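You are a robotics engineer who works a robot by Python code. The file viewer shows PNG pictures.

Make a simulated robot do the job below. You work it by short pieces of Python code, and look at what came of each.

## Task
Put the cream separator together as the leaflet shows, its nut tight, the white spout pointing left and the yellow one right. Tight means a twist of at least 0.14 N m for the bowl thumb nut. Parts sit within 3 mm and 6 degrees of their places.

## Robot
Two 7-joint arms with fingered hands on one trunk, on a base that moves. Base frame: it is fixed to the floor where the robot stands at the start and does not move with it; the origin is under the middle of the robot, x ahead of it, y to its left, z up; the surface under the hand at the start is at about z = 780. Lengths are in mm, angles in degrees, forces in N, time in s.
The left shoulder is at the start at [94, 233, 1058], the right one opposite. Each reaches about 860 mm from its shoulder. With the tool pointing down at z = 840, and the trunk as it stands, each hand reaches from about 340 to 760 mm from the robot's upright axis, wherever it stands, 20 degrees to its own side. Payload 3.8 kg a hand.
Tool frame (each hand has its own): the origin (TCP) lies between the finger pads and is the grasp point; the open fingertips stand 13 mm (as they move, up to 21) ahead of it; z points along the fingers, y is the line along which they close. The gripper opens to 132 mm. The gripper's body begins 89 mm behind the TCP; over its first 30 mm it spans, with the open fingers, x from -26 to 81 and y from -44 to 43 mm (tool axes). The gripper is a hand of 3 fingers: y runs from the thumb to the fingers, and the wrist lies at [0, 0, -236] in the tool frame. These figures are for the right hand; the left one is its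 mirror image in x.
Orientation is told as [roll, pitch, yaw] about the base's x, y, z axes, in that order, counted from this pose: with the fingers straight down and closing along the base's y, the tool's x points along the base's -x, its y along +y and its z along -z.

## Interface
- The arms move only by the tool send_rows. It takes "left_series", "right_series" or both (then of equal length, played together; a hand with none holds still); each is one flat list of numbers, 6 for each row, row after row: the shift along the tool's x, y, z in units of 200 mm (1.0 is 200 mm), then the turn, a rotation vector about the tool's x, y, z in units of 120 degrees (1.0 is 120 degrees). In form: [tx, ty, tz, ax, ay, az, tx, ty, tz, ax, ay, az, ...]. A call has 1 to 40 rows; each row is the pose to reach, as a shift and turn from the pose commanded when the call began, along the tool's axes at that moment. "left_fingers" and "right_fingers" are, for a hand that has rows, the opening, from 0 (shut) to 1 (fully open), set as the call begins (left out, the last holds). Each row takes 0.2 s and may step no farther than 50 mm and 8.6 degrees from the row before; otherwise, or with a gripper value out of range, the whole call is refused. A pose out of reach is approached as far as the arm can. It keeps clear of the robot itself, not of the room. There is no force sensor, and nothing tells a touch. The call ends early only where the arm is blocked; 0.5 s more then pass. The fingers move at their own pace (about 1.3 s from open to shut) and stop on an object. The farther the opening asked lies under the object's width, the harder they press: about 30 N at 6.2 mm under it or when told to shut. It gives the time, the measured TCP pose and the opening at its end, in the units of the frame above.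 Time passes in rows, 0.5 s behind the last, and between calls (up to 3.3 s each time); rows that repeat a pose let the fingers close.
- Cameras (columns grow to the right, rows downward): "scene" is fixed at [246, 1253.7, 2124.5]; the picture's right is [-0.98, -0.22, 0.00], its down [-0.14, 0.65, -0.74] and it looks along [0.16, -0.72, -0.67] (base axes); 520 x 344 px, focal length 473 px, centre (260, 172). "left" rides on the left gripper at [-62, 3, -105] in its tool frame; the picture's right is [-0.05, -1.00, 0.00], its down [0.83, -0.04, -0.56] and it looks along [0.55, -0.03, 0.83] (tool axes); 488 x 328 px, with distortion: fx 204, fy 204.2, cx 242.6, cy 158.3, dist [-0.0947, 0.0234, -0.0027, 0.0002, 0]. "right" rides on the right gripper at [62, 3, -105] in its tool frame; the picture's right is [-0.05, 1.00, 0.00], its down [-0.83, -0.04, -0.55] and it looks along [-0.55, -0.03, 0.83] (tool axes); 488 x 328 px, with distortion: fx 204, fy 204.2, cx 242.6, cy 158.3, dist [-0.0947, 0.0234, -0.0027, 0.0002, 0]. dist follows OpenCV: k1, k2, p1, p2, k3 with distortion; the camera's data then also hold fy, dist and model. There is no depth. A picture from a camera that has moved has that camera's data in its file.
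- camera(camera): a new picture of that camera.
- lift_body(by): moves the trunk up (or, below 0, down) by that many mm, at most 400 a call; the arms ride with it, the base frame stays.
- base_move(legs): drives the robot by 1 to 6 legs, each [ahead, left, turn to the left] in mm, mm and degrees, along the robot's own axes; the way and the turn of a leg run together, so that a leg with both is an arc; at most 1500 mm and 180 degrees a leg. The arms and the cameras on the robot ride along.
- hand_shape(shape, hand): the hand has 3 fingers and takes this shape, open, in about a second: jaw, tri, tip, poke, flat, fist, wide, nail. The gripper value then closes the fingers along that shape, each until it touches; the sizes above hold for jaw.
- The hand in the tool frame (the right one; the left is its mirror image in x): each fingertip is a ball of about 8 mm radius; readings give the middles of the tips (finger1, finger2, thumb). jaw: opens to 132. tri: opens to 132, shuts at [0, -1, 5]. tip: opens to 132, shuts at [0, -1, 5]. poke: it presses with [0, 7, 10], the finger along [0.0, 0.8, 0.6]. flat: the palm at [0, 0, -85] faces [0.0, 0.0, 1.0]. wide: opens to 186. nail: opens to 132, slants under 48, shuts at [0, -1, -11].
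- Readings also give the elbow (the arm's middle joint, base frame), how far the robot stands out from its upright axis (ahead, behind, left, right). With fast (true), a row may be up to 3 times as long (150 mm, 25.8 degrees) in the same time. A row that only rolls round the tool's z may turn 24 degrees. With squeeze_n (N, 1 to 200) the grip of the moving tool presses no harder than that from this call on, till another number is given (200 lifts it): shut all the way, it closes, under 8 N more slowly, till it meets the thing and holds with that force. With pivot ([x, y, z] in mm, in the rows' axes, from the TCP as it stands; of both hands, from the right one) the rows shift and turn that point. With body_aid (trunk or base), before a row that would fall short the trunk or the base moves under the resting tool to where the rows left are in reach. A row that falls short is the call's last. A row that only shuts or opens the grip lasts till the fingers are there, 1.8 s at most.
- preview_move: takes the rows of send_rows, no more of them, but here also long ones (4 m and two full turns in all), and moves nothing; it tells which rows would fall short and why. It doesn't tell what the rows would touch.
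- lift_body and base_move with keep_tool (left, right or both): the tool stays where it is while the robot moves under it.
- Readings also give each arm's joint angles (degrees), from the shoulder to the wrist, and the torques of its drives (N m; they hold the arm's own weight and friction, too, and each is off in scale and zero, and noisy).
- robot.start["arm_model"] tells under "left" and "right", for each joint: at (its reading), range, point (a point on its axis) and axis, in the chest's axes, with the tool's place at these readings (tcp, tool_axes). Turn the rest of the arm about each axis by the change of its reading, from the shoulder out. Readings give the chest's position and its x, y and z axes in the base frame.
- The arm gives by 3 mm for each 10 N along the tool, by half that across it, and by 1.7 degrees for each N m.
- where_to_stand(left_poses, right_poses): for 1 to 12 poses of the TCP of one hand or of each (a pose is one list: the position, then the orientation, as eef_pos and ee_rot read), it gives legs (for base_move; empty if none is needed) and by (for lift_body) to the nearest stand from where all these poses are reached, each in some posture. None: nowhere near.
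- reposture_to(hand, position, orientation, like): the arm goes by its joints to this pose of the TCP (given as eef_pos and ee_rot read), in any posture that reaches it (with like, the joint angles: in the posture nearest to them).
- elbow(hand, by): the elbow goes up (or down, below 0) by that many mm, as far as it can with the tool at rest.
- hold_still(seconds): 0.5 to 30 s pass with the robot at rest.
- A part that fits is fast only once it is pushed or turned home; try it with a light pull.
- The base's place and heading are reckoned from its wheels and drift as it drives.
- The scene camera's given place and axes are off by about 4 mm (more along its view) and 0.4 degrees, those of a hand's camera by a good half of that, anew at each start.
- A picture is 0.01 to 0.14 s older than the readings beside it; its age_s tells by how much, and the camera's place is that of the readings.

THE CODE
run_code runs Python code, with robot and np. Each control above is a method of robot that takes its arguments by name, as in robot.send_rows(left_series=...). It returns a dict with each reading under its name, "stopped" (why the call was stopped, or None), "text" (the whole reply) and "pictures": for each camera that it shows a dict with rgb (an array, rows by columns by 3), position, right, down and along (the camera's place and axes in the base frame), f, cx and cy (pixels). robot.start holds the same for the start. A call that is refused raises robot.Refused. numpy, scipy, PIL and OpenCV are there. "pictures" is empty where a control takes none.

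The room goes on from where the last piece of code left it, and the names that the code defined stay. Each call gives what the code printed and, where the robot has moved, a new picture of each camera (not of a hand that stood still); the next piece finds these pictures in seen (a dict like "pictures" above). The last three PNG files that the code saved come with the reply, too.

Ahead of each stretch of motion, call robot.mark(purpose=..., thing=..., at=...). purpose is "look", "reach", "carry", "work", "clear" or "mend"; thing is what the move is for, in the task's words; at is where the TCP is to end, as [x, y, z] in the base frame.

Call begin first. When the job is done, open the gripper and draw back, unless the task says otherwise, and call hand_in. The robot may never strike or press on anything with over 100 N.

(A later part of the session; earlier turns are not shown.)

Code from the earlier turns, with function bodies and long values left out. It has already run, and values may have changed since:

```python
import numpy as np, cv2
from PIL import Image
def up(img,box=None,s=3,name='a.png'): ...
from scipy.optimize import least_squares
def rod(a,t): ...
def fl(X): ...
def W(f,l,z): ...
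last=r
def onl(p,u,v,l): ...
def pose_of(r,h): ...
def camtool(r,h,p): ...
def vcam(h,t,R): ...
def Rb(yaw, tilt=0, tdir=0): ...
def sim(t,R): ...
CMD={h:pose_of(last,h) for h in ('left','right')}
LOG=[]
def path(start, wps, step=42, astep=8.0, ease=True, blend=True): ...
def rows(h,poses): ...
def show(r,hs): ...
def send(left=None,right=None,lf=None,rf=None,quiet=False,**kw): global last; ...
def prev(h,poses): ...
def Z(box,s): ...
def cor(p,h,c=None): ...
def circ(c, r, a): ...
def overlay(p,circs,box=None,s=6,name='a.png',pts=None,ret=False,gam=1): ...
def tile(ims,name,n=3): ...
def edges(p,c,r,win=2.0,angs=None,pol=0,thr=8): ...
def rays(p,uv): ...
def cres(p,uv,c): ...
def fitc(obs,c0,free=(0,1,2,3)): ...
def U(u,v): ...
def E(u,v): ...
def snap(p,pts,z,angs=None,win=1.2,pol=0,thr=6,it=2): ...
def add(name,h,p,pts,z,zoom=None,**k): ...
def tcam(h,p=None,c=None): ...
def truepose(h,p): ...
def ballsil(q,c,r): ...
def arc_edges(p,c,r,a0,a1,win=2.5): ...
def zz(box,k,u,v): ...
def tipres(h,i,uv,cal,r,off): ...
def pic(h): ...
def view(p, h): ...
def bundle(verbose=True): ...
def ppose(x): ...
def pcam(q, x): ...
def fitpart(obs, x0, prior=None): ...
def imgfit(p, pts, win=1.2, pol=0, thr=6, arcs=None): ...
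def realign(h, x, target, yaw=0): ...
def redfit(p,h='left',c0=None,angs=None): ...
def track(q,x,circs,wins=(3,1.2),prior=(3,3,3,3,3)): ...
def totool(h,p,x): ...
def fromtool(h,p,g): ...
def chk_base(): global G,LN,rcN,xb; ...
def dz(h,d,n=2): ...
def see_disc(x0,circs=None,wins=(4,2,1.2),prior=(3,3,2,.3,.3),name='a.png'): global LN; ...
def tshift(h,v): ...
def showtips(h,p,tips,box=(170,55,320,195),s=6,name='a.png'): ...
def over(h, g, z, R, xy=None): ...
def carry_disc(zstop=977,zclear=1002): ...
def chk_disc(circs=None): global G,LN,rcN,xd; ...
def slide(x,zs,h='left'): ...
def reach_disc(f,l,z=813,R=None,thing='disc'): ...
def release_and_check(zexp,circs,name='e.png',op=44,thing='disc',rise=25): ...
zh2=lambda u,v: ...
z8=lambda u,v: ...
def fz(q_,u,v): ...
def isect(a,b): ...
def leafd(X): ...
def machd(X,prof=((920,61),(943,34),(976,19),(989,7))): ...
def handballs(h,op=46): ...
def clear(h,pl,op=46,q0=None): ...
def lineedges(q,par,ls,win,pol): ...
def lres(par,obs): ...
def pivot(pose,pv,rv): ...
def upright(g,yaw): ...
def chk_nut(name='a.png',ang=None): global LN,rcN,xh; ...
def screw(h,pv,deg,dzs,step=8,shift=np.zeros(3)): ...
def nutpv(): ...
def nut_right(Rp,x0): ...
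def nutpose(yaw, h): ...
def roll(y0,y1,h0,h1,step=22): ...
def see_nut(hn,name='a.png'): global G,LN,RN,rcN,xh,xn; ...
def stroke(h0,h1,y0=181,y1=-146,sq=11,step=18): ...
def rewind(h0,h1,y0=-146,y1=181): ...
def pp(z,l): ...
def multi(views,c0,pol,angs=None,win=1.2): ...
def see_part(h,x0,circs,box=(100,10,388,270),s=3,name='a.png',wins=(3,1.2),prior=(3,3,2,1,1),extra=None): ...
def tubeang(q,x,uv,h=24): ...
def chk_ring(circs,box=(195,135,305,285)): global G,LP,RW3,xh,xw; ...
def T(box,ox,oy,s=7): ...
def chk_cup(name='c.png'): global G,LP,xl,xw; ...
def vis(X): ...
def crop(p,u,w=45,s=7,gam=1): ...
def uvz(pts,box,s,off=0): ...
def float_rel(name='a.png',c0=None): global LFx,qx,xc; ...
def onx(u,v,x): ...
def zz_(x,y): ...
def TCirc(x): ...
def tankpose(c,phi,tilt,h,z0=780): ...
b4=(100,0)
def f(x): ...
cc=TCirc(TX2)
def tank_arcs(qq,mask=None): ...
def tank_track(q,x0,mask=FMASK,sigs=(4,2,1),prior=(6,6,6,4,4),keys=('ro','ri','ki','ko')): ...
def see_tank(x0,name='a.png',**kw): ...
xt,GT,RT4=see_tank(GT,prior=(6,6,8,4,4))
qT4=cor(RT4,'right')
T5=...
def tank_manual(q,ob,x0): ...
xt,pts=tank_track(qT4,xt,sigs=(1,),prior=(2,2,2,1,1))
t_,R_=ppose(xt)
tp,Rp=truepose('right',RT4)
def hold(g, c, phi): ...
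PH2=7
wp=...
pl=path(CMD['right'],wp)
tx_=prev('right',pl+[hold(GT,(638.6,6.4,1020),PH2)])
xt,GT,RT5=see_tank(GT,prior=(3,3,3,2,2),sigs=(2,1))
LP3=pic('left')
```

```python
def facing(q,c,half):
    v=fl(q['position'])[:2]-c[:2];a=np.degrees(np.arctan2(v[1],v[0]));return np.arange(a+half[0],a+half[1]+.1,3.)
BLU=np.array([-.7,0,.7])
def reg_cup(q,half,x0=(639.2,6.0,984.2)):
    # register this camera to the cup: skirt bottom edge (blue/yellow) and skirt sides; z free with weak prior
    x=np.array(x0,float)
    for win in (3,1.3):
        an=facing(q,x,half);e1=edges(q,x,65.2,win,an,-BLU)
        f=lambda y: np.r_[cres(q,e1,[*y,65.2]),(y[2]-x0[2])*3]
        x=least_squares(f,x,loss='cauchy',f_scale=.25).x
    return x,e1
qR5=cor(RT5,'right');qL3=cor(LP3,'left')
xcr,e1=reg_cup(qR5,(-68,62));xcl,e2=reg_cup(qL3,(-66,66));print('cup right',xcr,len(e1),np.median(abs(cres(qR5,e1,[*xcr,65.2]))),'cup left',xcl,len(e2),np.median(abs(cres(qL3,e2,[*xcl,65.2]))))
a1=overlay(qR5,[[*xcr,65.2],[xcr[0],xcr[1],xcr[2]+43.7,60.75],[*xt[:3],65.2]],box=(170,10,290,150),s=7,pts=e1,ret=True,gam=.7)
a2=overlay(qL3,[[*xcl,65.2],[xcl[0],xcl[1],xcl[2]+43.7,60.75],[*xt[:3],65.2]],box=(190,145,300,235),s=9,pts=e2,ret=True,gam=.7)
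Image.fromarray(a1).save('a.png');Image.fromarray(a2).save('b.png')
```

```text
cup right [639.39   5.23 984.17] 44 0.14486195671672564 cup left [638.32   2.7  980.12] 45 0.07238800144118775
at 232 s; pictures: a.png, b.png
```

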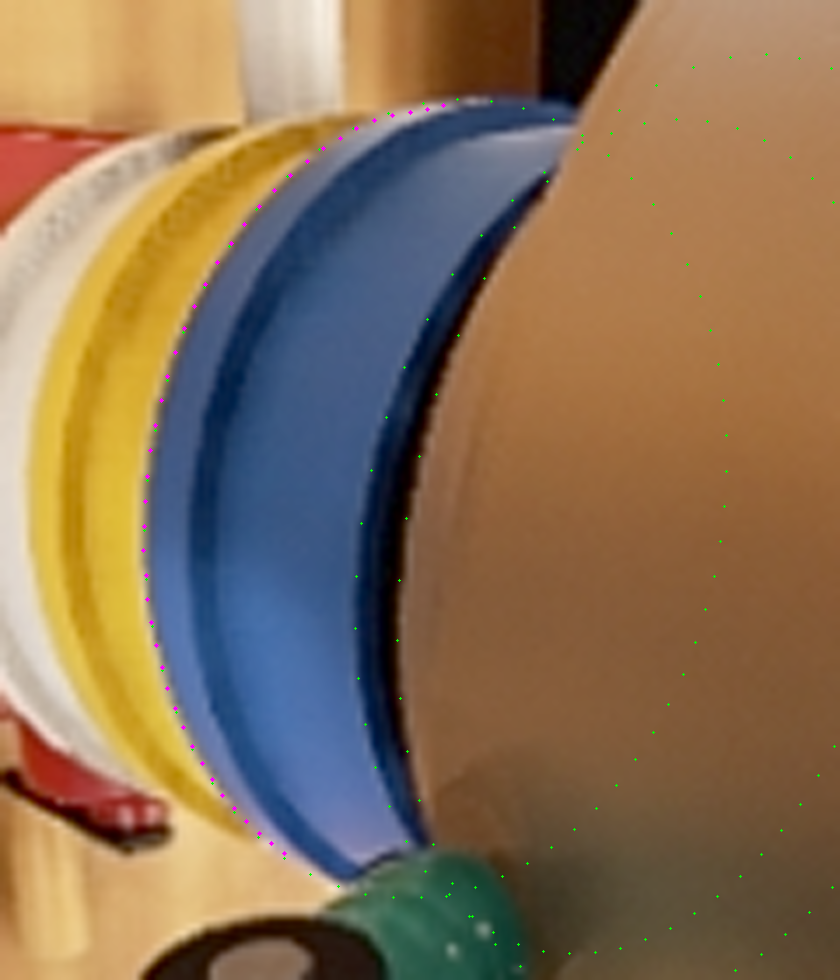

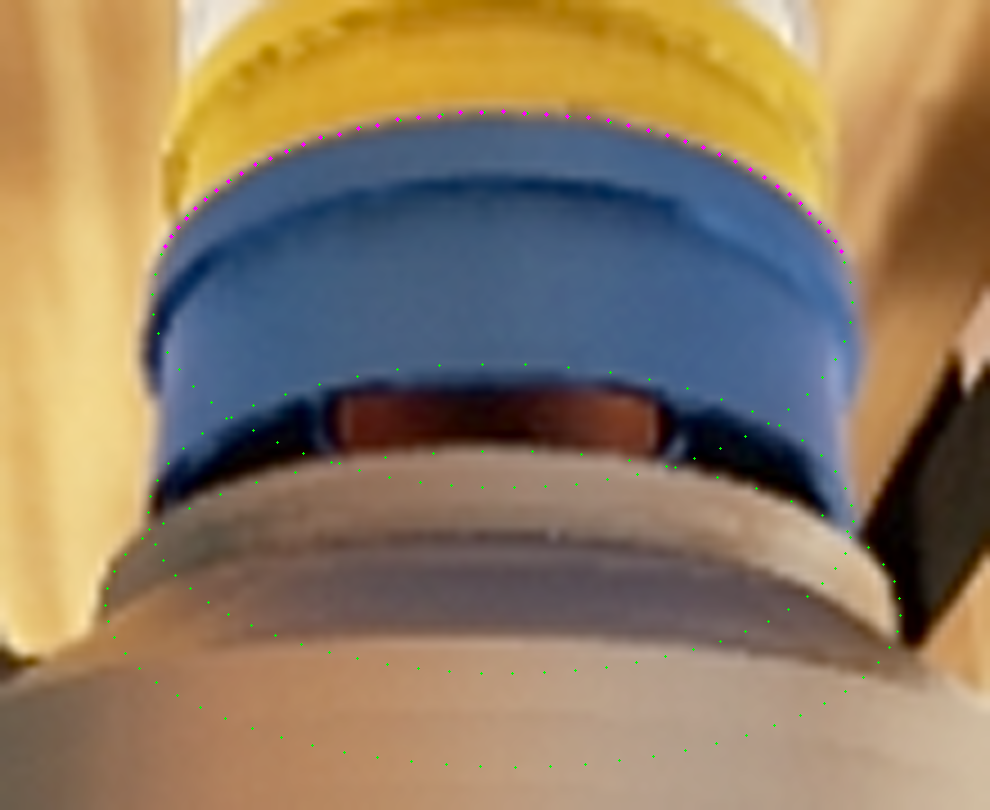

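```python
def shiftcam(q,d):
    o=dict(q);o['position']=np.array(q['position'])-W(*d);return o
CUPC=np.array([639.2,6.0,984.2])
def reg_cup(q,half):
    x=CUPC.copy()
    for win in (3,1.3):
        an=facing(q,x,half);e1=edges(q,x,65.2,win,an,-BLU)
        x[:2]=least_squares(lambda y: cres(q,e1,[*y,x[2],65.2]),x[:2],loss='cauchy',f_scale=.25).x
    return shiftcam(q,x-CUPC),x
def joint_tank(RT,LPx,x0,skL=1,skR=1):
    qr,a=reg_cup(cor(RT,'right'),(-68,62));ql,b=reg_cup(cor(LPx,'left'),(-66,66));print('cup seen at',a,b)
    x=np.array(x0,float)
    STEEL=np.array([-.8,-.3,.2])
    for win in (2.5,1.2):
        pr,pl_=pcam(qr,x),pcam(ql,x)
        ob=[(qr,edges(pr,[0,0,0],65.2,win,facing(pr,np.zeros(3),(-33,36)),STEEL),0,65.2,1.),
            (ql,edges(pl_,[0,0,0],65.2,win,facing(pl_,np.zeros(3),(-48,48)),STEEL),0,65.2,1.),
            (ql,edges(pl_,[0,0,100.6],104.2,win,facing(pl_,np.zeros(3),(-45,45)),0),100.6,104.2,.0),
            (ql,edges(pl_,[0,0,100.6],104.2,win,np.r_[facing(pl_,np.zeros(3),(130,230))],0),100.6,104.2,.0)]
        s=least_squares(lambda y: np.concatenate([w*cres(pcam(q,np.r_[y,x[3:]]),uv,[0,0,h,r]) for q,uv,h,r,w in ob if len(uv)]),x[:3],loss='cauchy',f_scale=.25);x[:3]=s.x
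    print('tank skirt rel cup',x[:3]-CUPC,[(len(uv),np.median(cres(pcam(q,x),uv,[0,0,h,r])).round(2)) for q,uv,h,r,w in ob if len(uv)])
    cs_=[[0,0,0,65.2],[0,0,37,93],[0,0,100.6,104.2]]
    a1=overlay(pcam(qr,x),cs_,box=(180,0,300,150),s=6,pts=ob[0][1],ret=True,gam=.7)
    a2=overlay(pcam(ql,x),cs_,box=(145,150,345,310),s=6,pts=np.vstack([o[1] for o in ob[1:]]),ret=True,gam=.7)
    Image.fromarray(a1).save('a.png');Image.fromarray(a2).save('b.png')
    return x,qr,ql
xj,qr_,ql_=joint_tank(RT5,LP3,xt)
```

```text
cup seen at [639.38   5.24 984.2 ] [638.11   7.63 984.2 ]
tank skirt rel cup [-1.23  1.58 59.69] [(24, np.float64(-0.01)), (33, np.float64(-0.03)), (27, np.float64(-0.9)), (20, np.float64(-13.15))]
at 232 s; pictures: a.png, b.png
```

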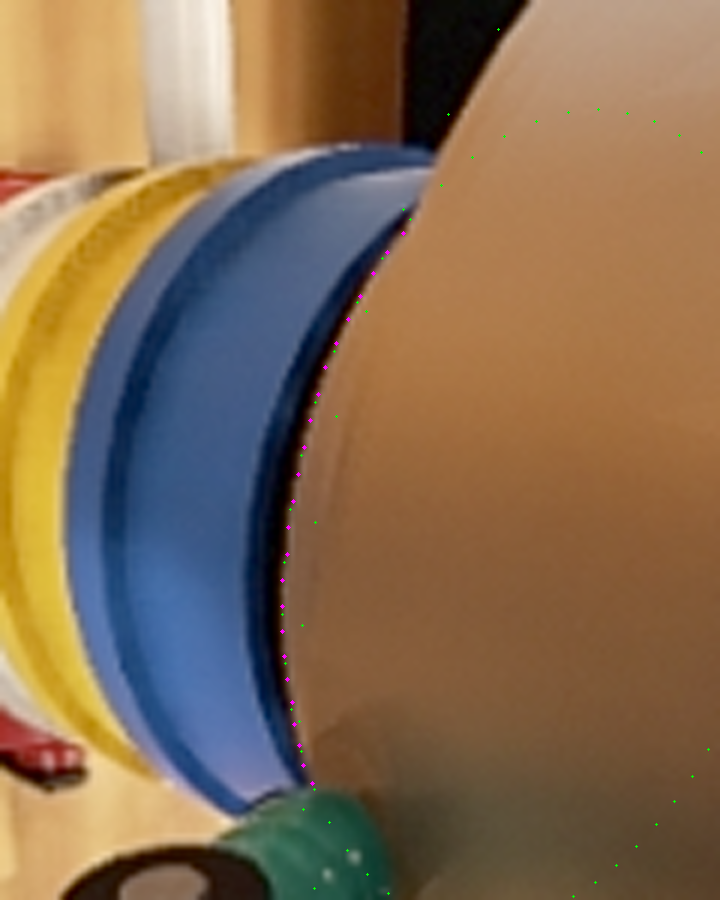

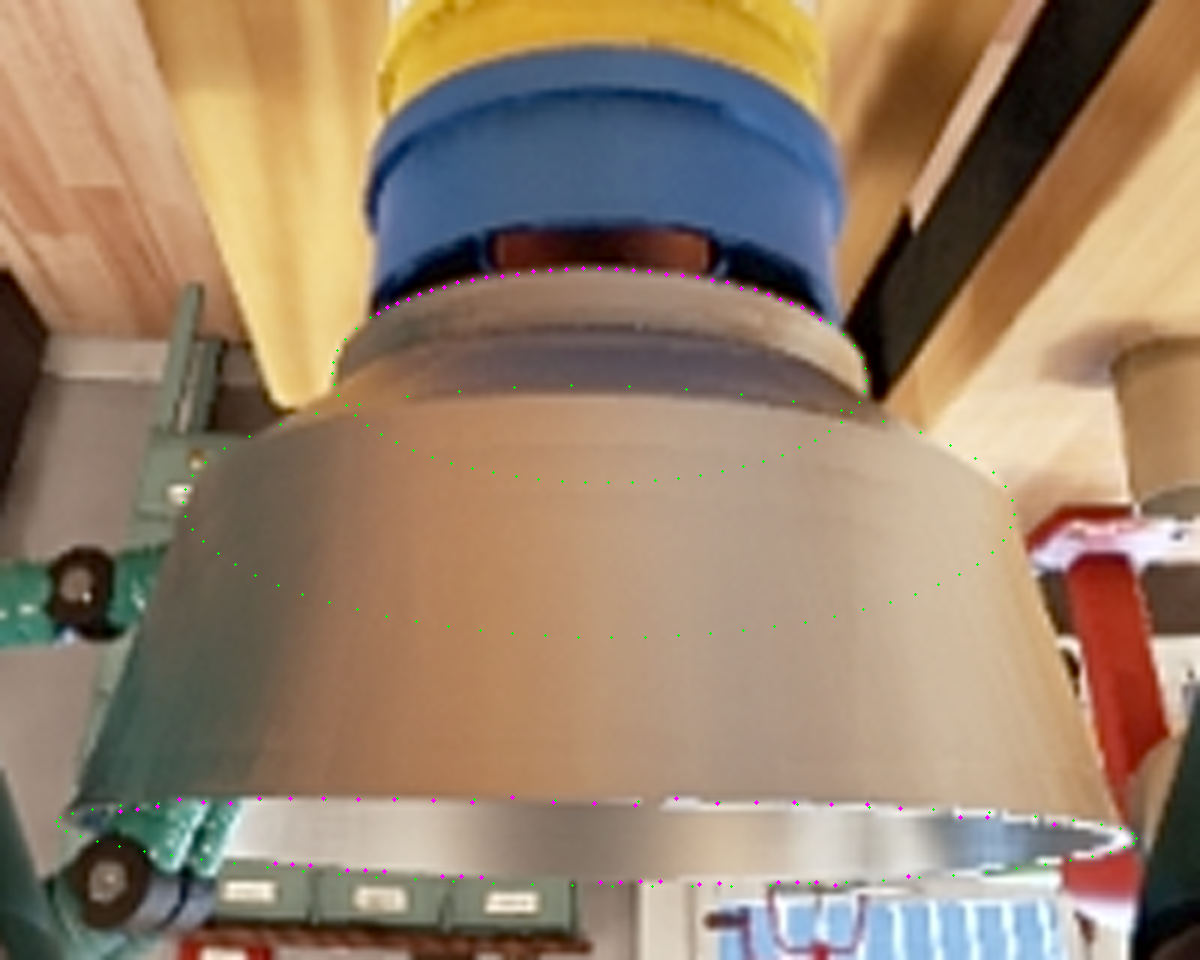

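```python
p,R=CMD['right']
d=W(1.1,-1.3,0)
r=send(right=[(p+d*.7+[0,0,-4.5],R),(p+d+[0,0,-9.5],R),(p+d+[0,0,-12.5],R)])
RT6=pic('right');LP4=pic('left')
xj,qr_,ql_=joint_tank(RT6,LP4,xj+[1.1,-1.5,-12.5,0,0])
```

```text
right fl [ 546.73   -5.77 1082.5 ] rpy [  43.1    0.4 -107.7] w 2.6 err(fl) [ 0.86  1.29 -1.4 ] rot [-0.07  0.05 -0.  ]
  q [154.5, 56.3, -71.8, 133.1, 92.9, -95.7, 107.1] tau [14.99, 2.42, 4.35, -4.04, -1.55, -0.49, 0.05]
  tips [[12.3, 7.8, 5.0], [-12.2, 8.6, 5.2], [-0.2, -8.4, 3.1]]
stopped None t 232.6 base [132.9, -51.7, -21.4] chest [178.9, -72.8, 1050.9]
cup seen at [639.2    6.01 984.2 ] [638.12   7.63 984.2 ]
tank skirt rel cup [ 0.67  0.03 46.13] [(23, np.float64(-0.03)), (32, np.float64(0.02)), (25, np.float64(-1.36)), (29, np.float64(-6.83))]
at 233 s; pictures: scene, right, a.png, b.png
```

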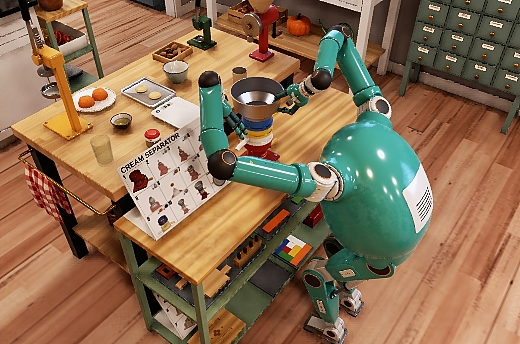

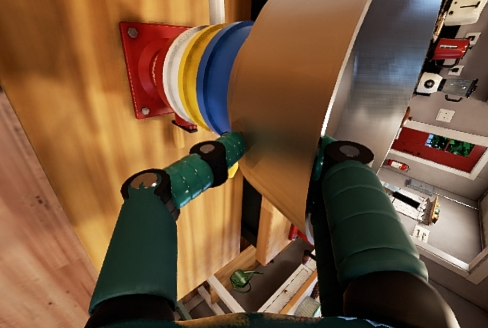

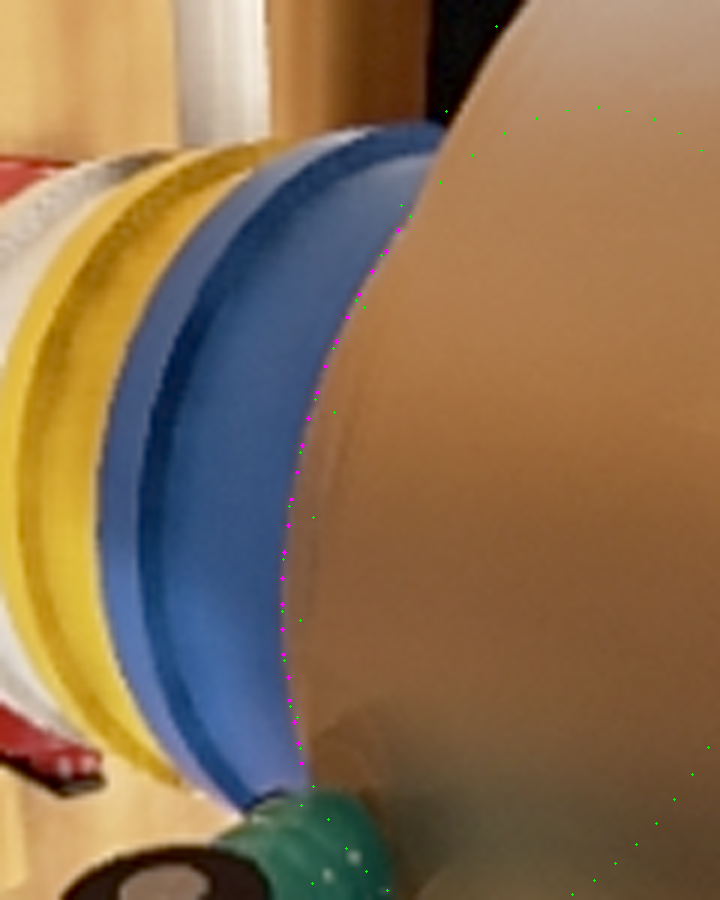

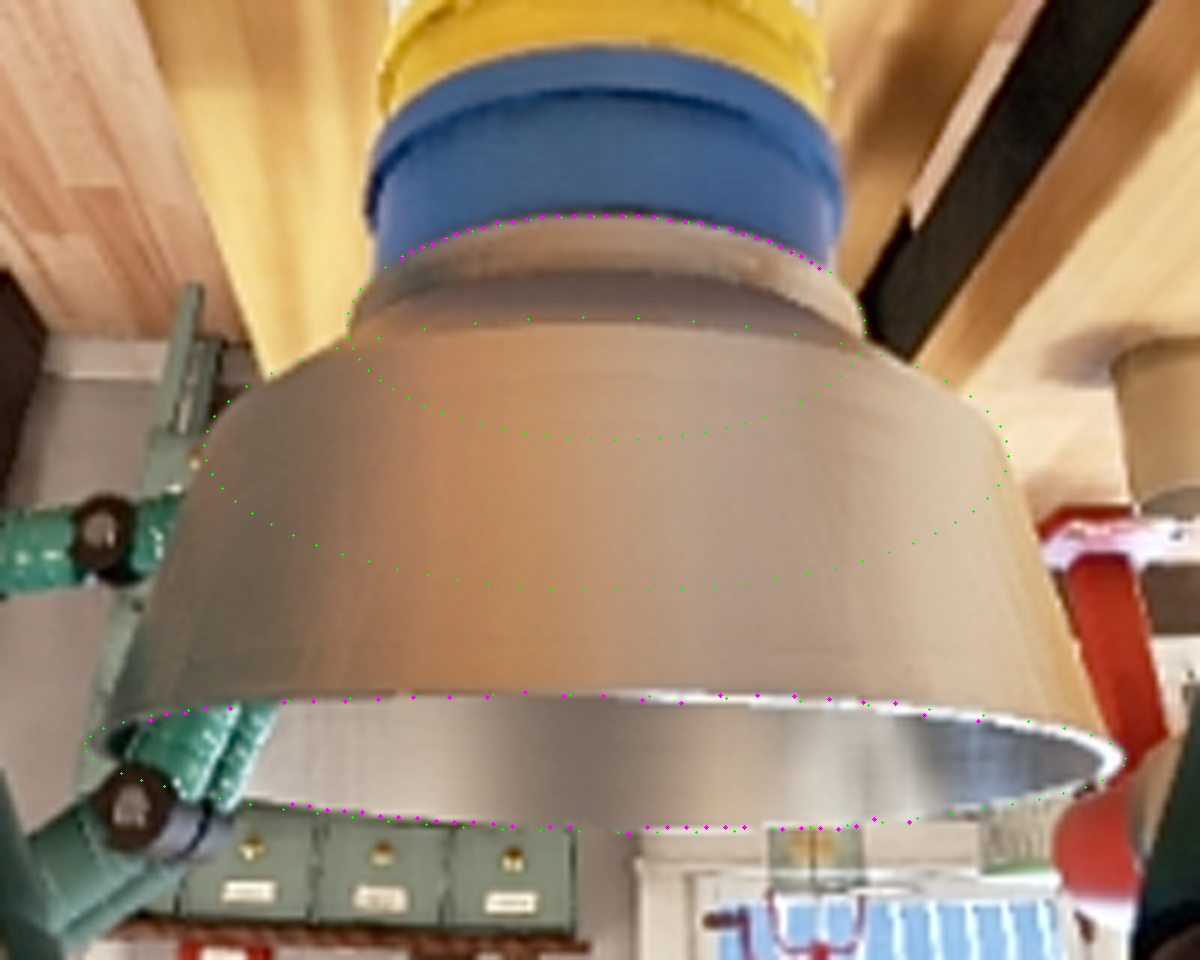

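```python
p,R=CMD['right']
d=W(-0.7,0,0)
r=send(right=[(p+d+[0,0,-2.5],R),(p+d+[0,0,-5.5],R),(p+d+[0,0,-8.3],R),(p+d+[0,0,-10.3],R)])
RT7=pic('right');LP5=pic('left')
xj,qr_,ql_=joint_tank(RT7,LP5,xj+[-.6,0,-10,0,0])
```

```text
right fl [ 545.95   -6.46 1074.2 ] rpy [  43.1    0.4 -107.6] w 2.6 err(fl) [0.78 0.6  0.6 ] rot [-0.07  0.05  0.1 ]
  q [153.8, 56.1, -72.3, 134.5, 92.0, -95.4, 108.5] tau [15.45, 2.87, 4.38, -3.51, -1.4, -0.56, 0.08]
  tips [[12.3, 7.8, 5.0], [-12.2, 8.6, 5.2], [-0.2, -8.4, 3.1]]
stopped None t 233.7 base [132.9, -51.8, -21.4] chest [178.9, -72.9, 1050.9]
cup seen at [637.88   5.64 984.2 ] [638.06   7.7  984.2 ]
tank skirt rel cup [-0.28 -0.96 37.2 ] [(23, np.float64(0.01)), (33, np.float64(-0.02)), (22, np.float64(-1.81)), (23, np.float64(-2.52))]
at 234 s; pictures: scene, right, a.png, b.png
```

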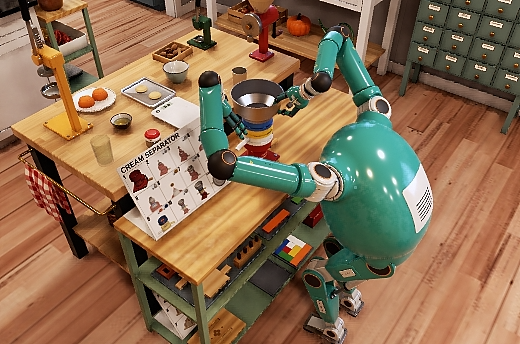

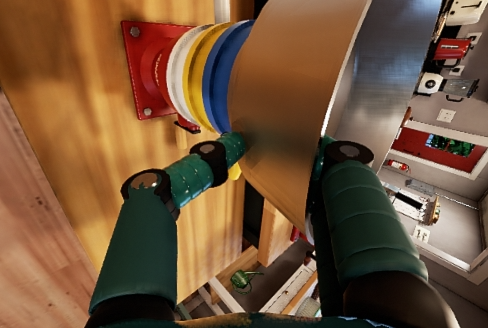

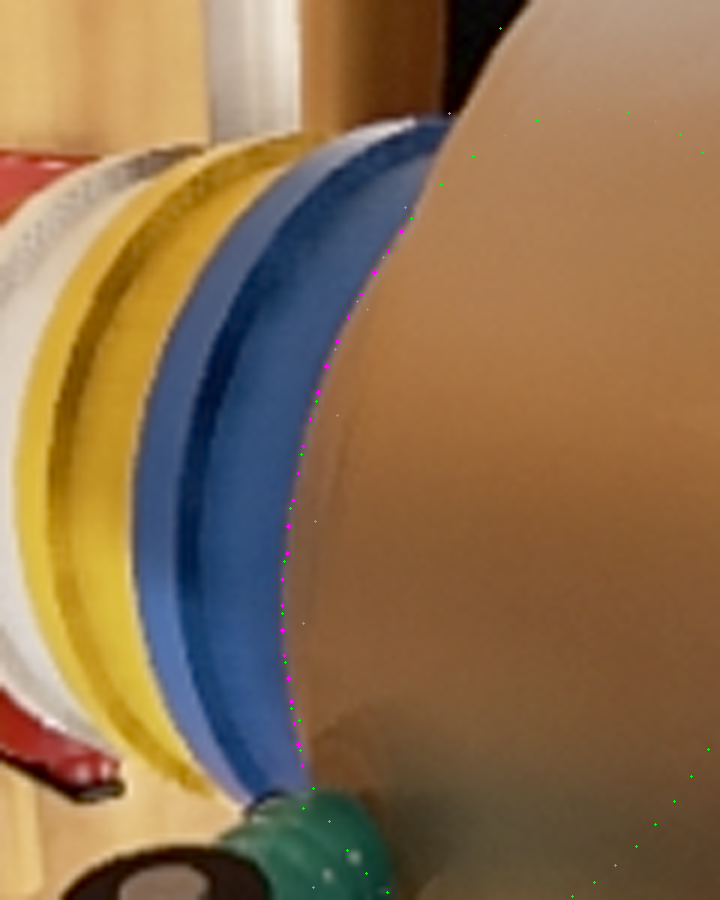

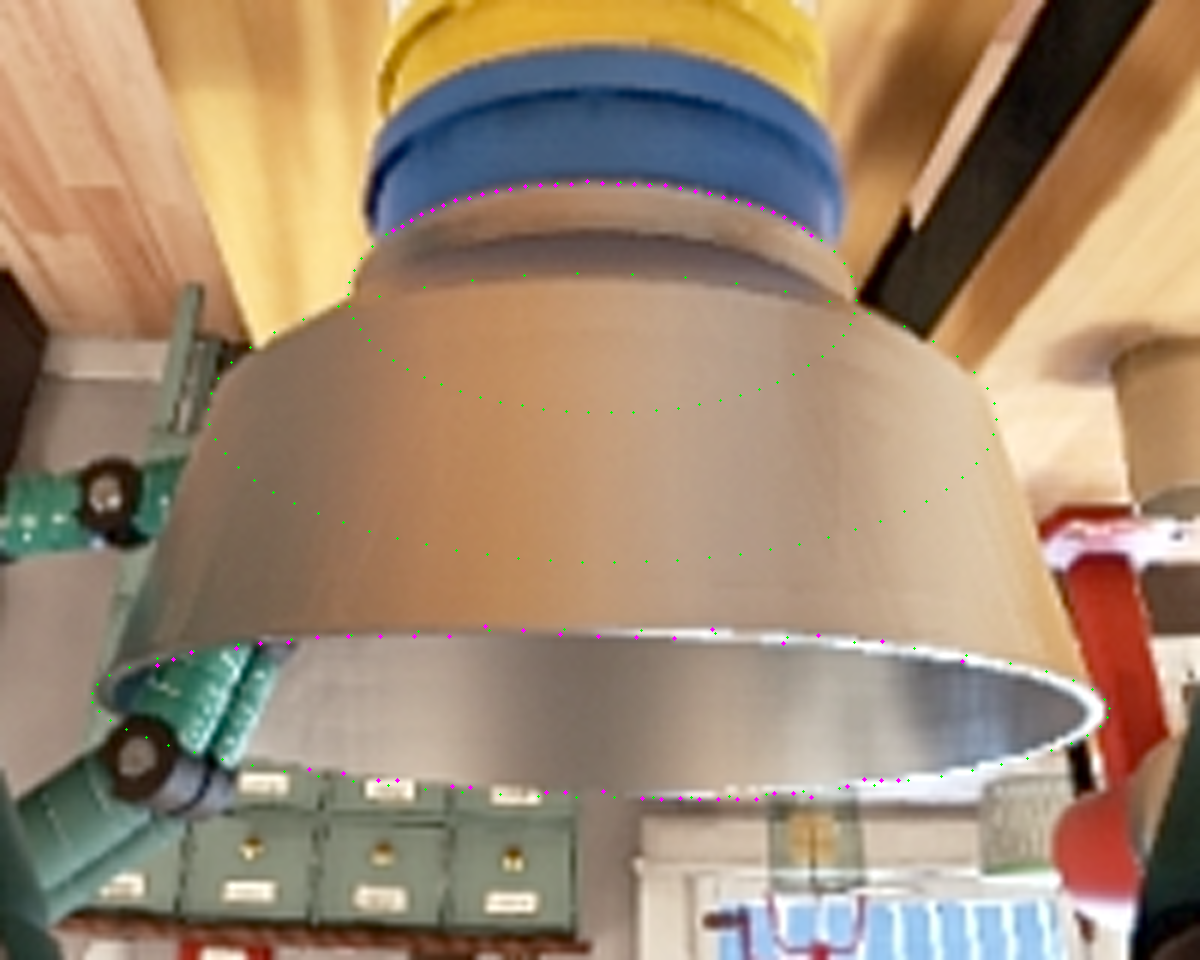

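```python
p,R=CMD['right']
r=send(right=[(p+W(0,0.4,-1.9),R)])
RT7=pic('right');LP5=pic('left')
xj,qr_,ql_=joint_tank(RT7,LP5,xj+[0,0.2,-1.2,0,0])
```

```text
right fl [ 545.64   -6.27 1072.4 ] rpy [  43.2    0.3 -107.7] w 2.6 err(fl) [0.47 0.39 0.7 ] rot [-0.2  -0.01 -0.  ]
  q [153.6, 56.1, -72.4, 134.6, 91.7, -95.4, 108.6] tau [14.7, 1.98, 3.68, -3.21, -1.4, -0.38, 0.11]
  tips [[12.3, 7.8, 5.0], [-12.2, 8.6, 5.2], [-0.2, -8.4, 3.1]]
stopped None t 234.1 base [132.9, -51.8, -21.4] chest [178.8, -72.9, 1050.9]
cup seen at [638.58   6.47 984.2 ] [638.25   7.78 984.2 ]
tank skirt rel cup [-0.19 -0.96 36.56] [(23, np.float64(-0.0)), (33, np.float64(-0.0)), (21, np.float64(-0.87)), (19, np.float64(-3.85))]
at 234 s; pictures: scene, a.png, b.png
```

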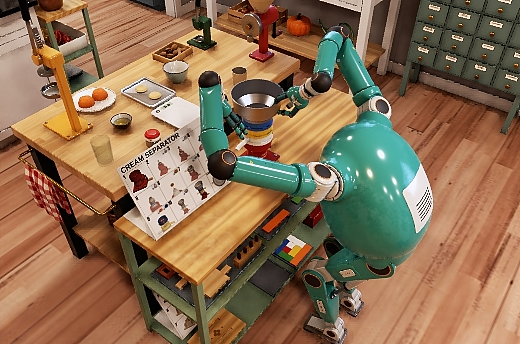

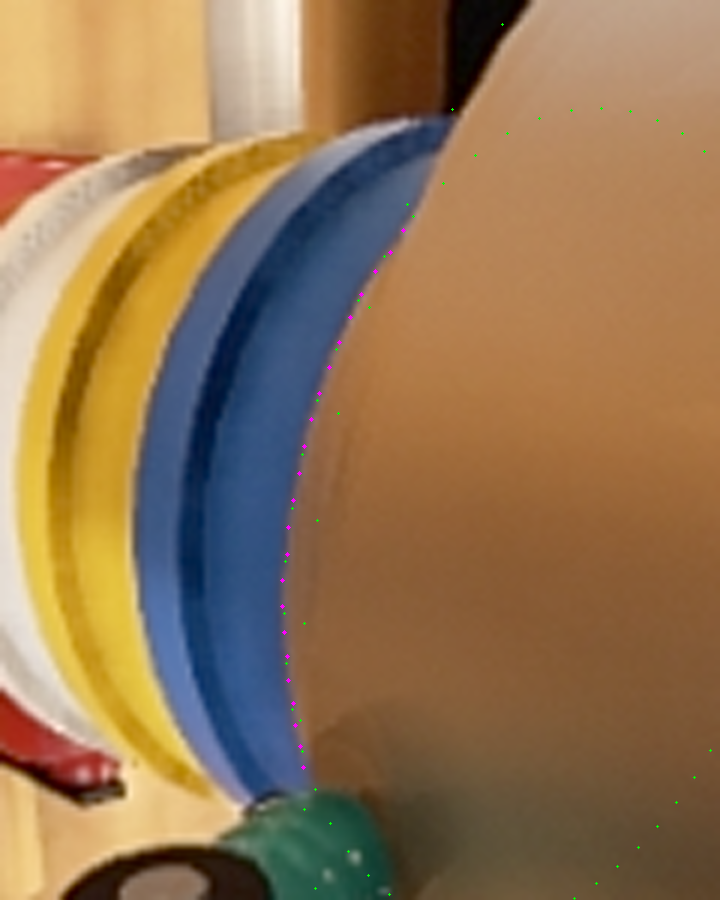

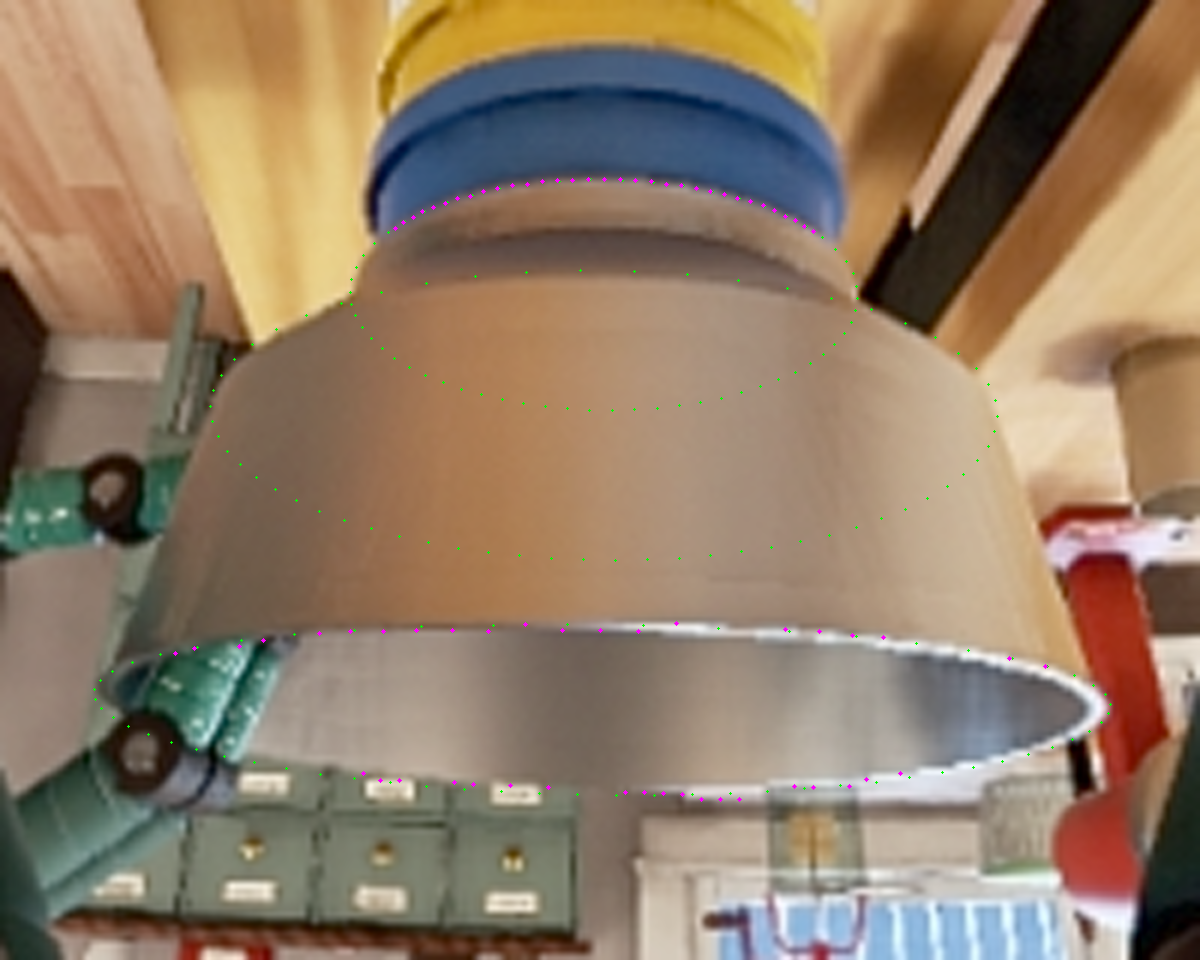

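```python
p,R=CMD['right']
robot.mark(purpose='clear',thing='tank',at=[float(v) for v in W(560,-260,1110)])
r=send(right=[(p,R)],rf=0.42)
RT8=pic('right');LP6=pic('left')
xj,qr_,ql_=joint_tank(RT8,LP6,xj+[0,0.2,-.5,0,0])
```

```text
right fl [ 545.     -6.78 1071.  ] rpy [  43.2    0.3 -107.7] w 55.4 err(fl) [-0.17 -0.13 -0.7 ] rot [-0.2  -0.01 -0.  ]
  q [153.5, 56.1, -72.4, 134.8, 91.5, -95.3, 108.7] tau [13.57, 1.27, 3.2, -3.11, -0.58, -0.15, 0.1]
  tips [[11.7, 36.4, 4.4], [-12.0, 36.5, 5.2], [0.0, -36.2, 4.3]]
stopped None t 235.5 base [132.9, -51.7, -21.4] chest [178.6, -72.8, 1050.9]
cup seen at [638.71   6.25 984.2 ] [638.43   7.84 984.2 ]
tank skirt rel cup [ 0.26 -1.   36.23] [(24, np.float64(-0.02)), (33, np.float64(-0.02)), (17, np.float64(-1.31)), (24, np.float64(-2.0))]
at 236 s; pictures: scene, right, a.png, b.png
```

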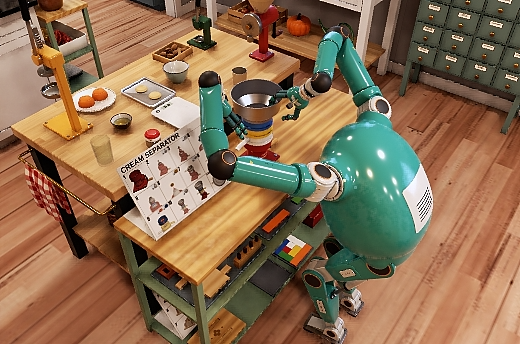

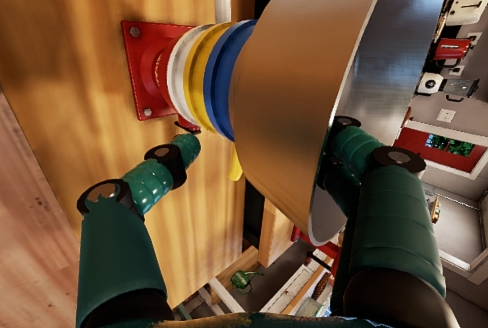

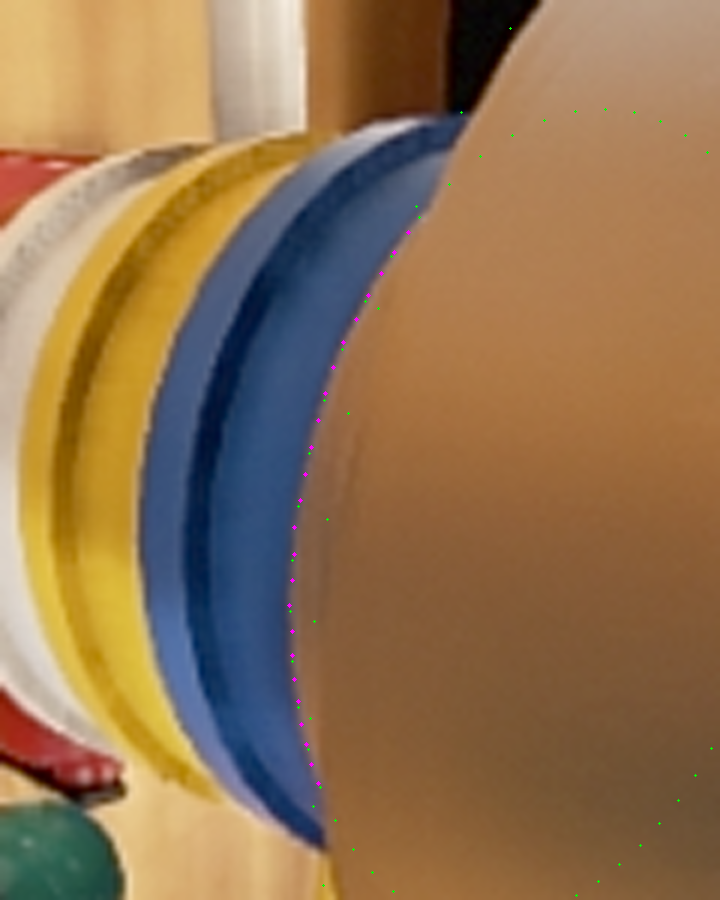

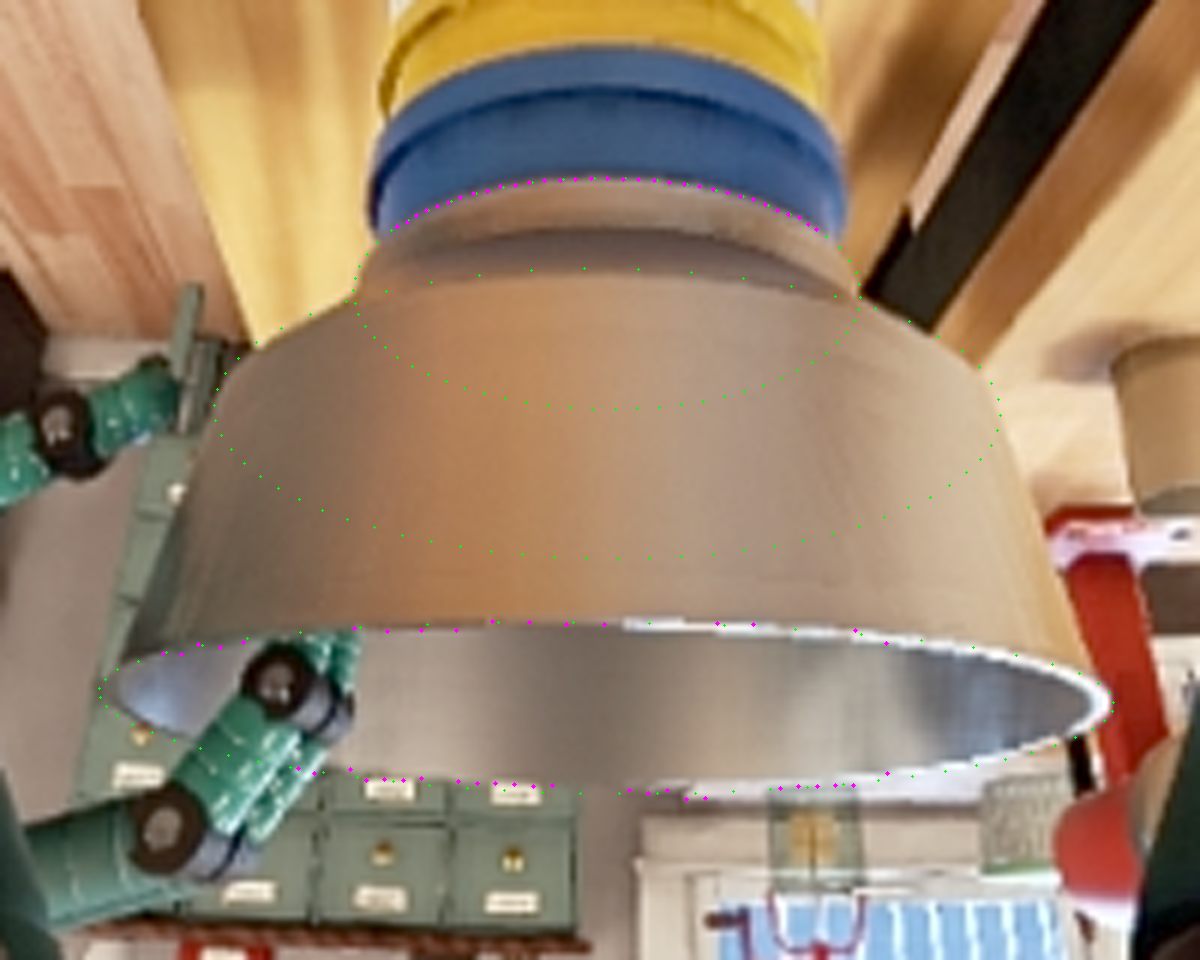

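```python
qr=cor(RT8,'right');ql=cor(LP6,'left')
pols={'white':np.array([0,-.7,-.7]),'yellow':np.array([0,0,1.]),'cup':-BLU,'tank':np.array([-.8,-.3,.2])}
ZS={'white':912.2,'yellow':948.2,'cup':984.2,'tank':1020.2};allp={0:[],1:[]};cs2={0:[],1:[]}
for nm,z_ in ZS.items():
    o=[]
    for i,(q,half) in enumerate(((qr,(-55,50)),(ql,(-60,60)))):
        x=np.array([638.6,6.5+i,z_]);hf=half if nm!='tank' else (-33,36)
        for win in (2.5,1.2):
            an=facing(q,x,hf)
            if i==1 and nm in('white','yellow'): an=an[abs(an-90)>12]
            e1=edges(q,x,65.2,win,an,pols[nm]);x[:2]=least_squares(lambda y: cres(q,e1,[*y,z_,65.2]),x[:2],loss='cauchy',f_scale=.25).x
        o.append((x[:2].round(2),len(e1),np.median(abs(cres(q,e1,[*x,65.2]))).round(2)));allp[i].append(e1);cs2[i].append([*x,65.2])
    print(nm,o)
overlay(qr,cs2[0],box=(110,0,260,160),s=6,pts=np.vstack(allp[0]),name='a.png')
overlay(ql,cs2[1],box=(190,60,300,200),s=7,pts=np.vstack(allp[1]),name='b.png')
```

```text
white [(array([636.42,   5.68]), 36, np.float64(0.14)), (array([636.75,   8.02]), 33, np.float64(0.08))]
yellow [(array([637.81,   6.04]), 32, np.float64(0.11)), (array([637.61,   7.43]), 33, np.float64(0.11))]
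cup [(array([638.7 ,   6.24]), 36, np.float64(0.12)), (array([638.41,   7.85]), 41, np.float64(0.16))]
tank [(array([639.13,   5.26]), 24, np.float64(0.12)), (array([638.58,   6.74]), 24, np.float64(0.16))]
a.png box (110, 0, 260, 160) s 6
b.png box (190, 60, 300, 200) s 7
at 236 s; pictures: a.png, b.png
```

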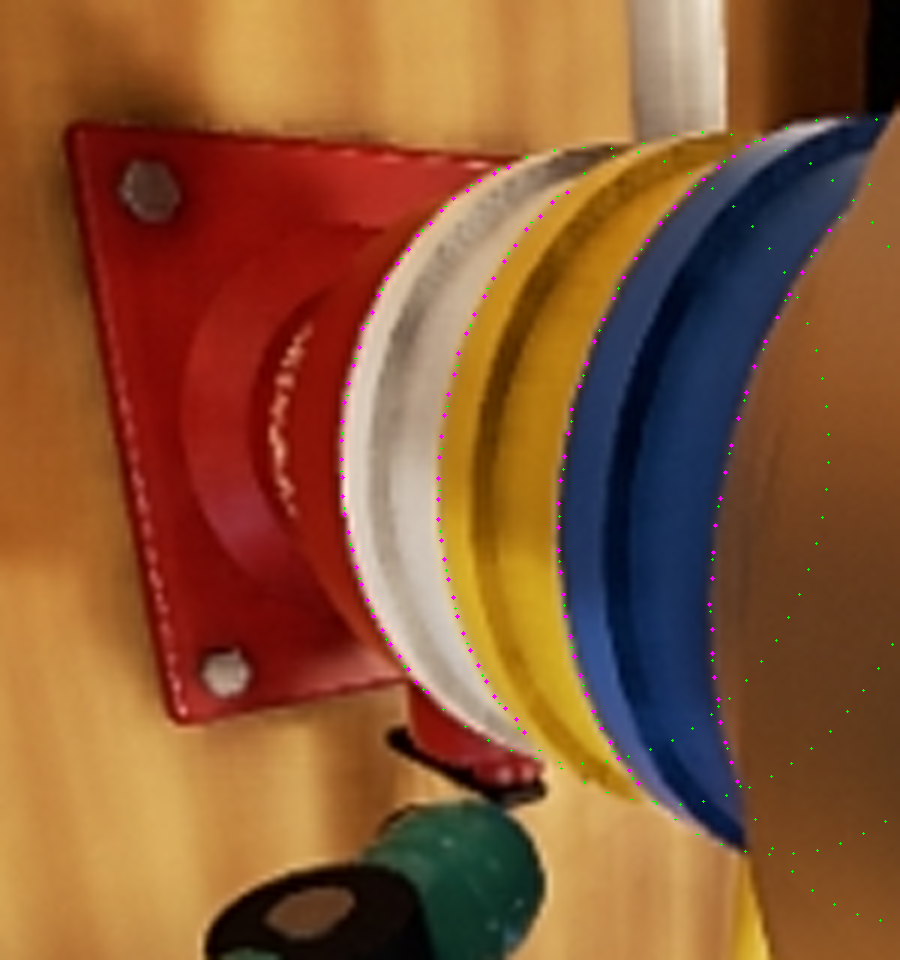

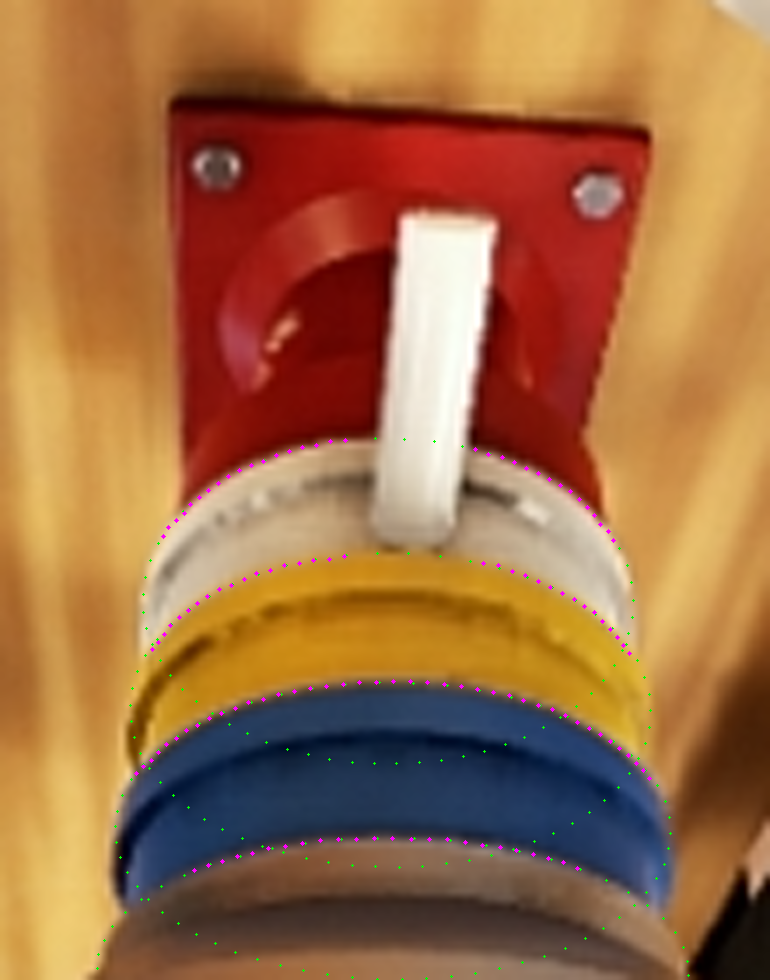

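```python
p,R=CMD['right']
u_=np.array([np.cos(np.radians(PH2)),np.sin(np.radians(PH2))])
plR=path(CMD['right'],[(p+W(*(-11*u_),62),R,22),(W(532,-110,1140),Rb(-84,38,4)),(W(540,-280,1110),Rb(-80,22,-5))])
plL=path(CMD['left'],[(W(560,330,1085),Rb(90,12,-90))],step=30)
def tankd(X):
    X=np.array([fl(x) for x in np.atleast_2d(X)]);rr=np.linalg.norm(X[:,:2]-[639,6],axis=1);h=X[:,2]-1020
    prof=np.array([(63,0),(63,12),(92,39),(102.4,100.6)]);pp=np.vstack([np.linspace(a,b,25) for a,b in zip(prof[:-1],prof[1:])])
    return np.min(np.hypot(rr[:,None]-pp[:,0],h[:,None]-pp[:,1]),axis=1)-2
def balls2(op):
    w=op/2+8.5
    return [((0,-w,4),8),((12,w,5),8),((-12,w,5),8),((0,-w-12,-16),10),((12,w+12,-14),9),((-12,w+12,-14),9),((0,-w-22,-45),11),((12,w+18,-45),10),((-12,w+18,-45),10),((12,.5*w+25,-65),12),((-12,.5*w+25,-65),12),((0,-25,-105),26),((0,25,-105),26),((62,3,-110),21)]
for p_,R_ in [CMD['right']]+plR:
    o=[]
    for op in (55,95,132):
        B_=balls2(op);o.append((tankd([p_+R_@np.array(b[0]) for b in B_])-[b[1] for b in B_]).min().round())
    print(fl(p_).round(),o)
clear('right',plR[::3]+plR[-1:],op=132);clear('left',plL[-1:],op=132)
print(prev('right',plR)[:40],prev('left',plL)[:40])
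```

```text
[ 545.   -7. 1072.] [np.float64(14.0), np.float64(21.0), np.float64(28.0)]
[ 543.   -7. 1084.] [np.float64(18.0), np.float64(33.0), np.float64(39.0)]
[ 539.   -7. 1104.] [np.float64(19.0), np.float64(35.0), np.float64(51.0)]
[ 536.  -10. 1123.] [np.float64(19.0), np.float64(36.0), np.float64(51.0)]
[ 534.  -31. 1134.] [np.float64(24.0), np.float64(41.0), np.float64(56.0)]
[ 533.  -68. 1137.] [np.float64(27.0), np.float64(39.0), np.float64(52.0)]
[ 533. -107. 1138.] [np.float64(31.0), np.float64(39.0), np.float64(49.0)]
[ 534. -145. 1134.] [np.float64(49.0), np.float64(49.0), np.float64(52.0)]
[ 535. -184. 1127.] [np.float64(77.0), np.float64(72.0), np.float64(70.0)]
[ 537. -222. 1120.] [np.float64(110.0), np.float64(104.0), np.float64(99.0)]
[ 539. -261. 1113.] [np.float64(143.0), np.float64(137.0), np.float64(133.0)]
[ 540. -280. 1110.] [np.float64(160.0), np.float64(154.0), np.float64(150.0)]
[ 543.   -7. 1084.] leaf hand/arm 255.0 468.0 mach 132.0 329.0 fmax 614.0 q [155.  56. -71. 133.  94. -96. 108.] 0.0
[ 534.  -31. 1134.] leaf hand/arm 295.0 507.0 mach 170.0 374.0 fmax 606.0 q [ 158.   61.  -67.  129.  101. -100.  100.] 0.0
[ 534. -145. 1134.] leaf hand/arm 365.0 547.0 mach 216.0 406.0 fmax 615.0 q [ 155.   83.  -63.  132.  111. -102.   82.] 0.0
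[ 539. -261. 1113.] leaf hand/arm 436.0 581.0 mach 269.0 433.0 fmax 633.0 q [ 149.  101.  -66.  127.  115. -107.   56.] 0.0
[ 540. -280. 1110.] leaf hand/arm 449.0 588.0 mach 281.0 439.0 fmax 636.0 q [ 148.  104.  -67.  126.  115. -108.   51.] 0.0
[ 560.  330. 1085.] leaf hand/arm 141.0 325.0 mach 300.0 463.0 fmax 675.0 q [138.  96. -74. 101. -54. 107.  42.] 0.0
every row is in reach
right fingertips a every row is in reach
left fingertips at
at 236 s; pictures: scene
```

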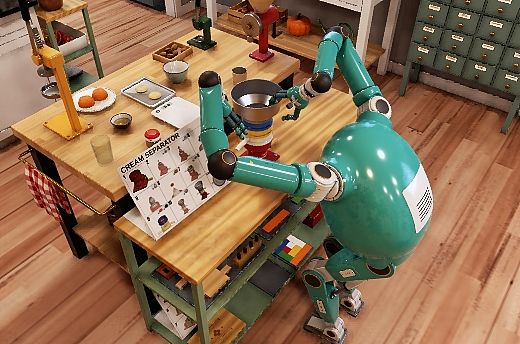

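```python
robot.mark(purpose='clear',thing='tank',at=[float(v) for v in plR[-1][0]])
r=send(left=plL,right=plR,lf=1,rf=1)
LE=pic('left');SE=robot.camera(camera='scene')['pictures']['scene']
ql=cor(LE,'left');cs3=[];pp_=[]
for nm,z_ in ZS.items():
    x=np.array([638.3,7,z_])
    for win in (2.5,1.2):
        an=facing(ql,x,(-55,55) if nm!='tank' else (-35,35))
        if nm in('white','yellow'): an=an[abs(an-92)>12]
        e1=edges(ql,x,65.2,win,an,pols[nm]);x[:2]=least_squares(lambda y: cres(ql,e1,[*y,z_,65.2]),x[:2],loss='cauchy',f_scale=.25).x
    print(nm,x.round(2),len(e1));cs3.append([*x,65.2])
cs3.append([x[0],x[1],1120.8,104.2])
overlay(ql,cs3,box=None,s=4,name='a.png')
up(SE['rgb'],(200,50,330,180),7,'b.png')
S0=robot.start['pictures']['scene']['rgb']
tile([cv2.resize(S0,None,fx=1.7,fy=1.7,interpolation=cv2.INTER_CUBIC),cv2.resize(SE['rgb'],None,fx=1.7,fy=1.7,interpolation=cv2.INTER_CUBIC)],'c.png')
# yellow tube direction from the last right-hand view of it
up(RT8['rgb'],(200,110,280,200),8,'d.png') if False else None
```

```text
left fl [ 559.68  328.64 1083.9 ] rpy [ 0.1 12.  65.5] w 131.5 err(fl) [-0.32 -1.36 -1.1 ] rot [0.04 0.09 0.18]
  q [139.0, 96.0, -75.0, 101.4, -53.9, 106.6, 42.6] tau [8.55, -0.78, 5.8, -2.14, 0.27, -0.04, 0.02]
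  tips [[-11.8, 73.8, 6.0], [11.4, 73.9, 5.0], [-0.4, -74.4, 4.1]]
right fl [ 537.35 -282.84 1109.7 ] rpy [  21.4   -5.4 -105.7] w 131.7 err(fl) [-2.65 -2.84 -0.3 ] rot [ 0.14 -0.12  0.06]
  q [143.9, 104.4, -62.0, 126.1, 115.3, -108.4, 51.1] tau [7.56, -3.74, 3.32, -2.45, -0.37, 0.09, 0.12]
  tips [[11.8, 73.6, 5.6], [-11.6, 73.9, 4.8], [0.5, -75.8, 3.6]]
stopped None t 238.2 base [132.9, -51.7, -21.4] chest [178.7, -72.8, 1050.5]
white [638.28   5.24 912.2 ] 26
yellow [639.67   4.2  948.2 ] 29
cup [640.62   4.4  984.2 ] 37
tank [ 641.39    3.17 1020.2 ] 24
a.png box (208, 173, 354, 322) s 4
at 238 s; pictures: scene, right, left, a.png, b.png, c.png
```

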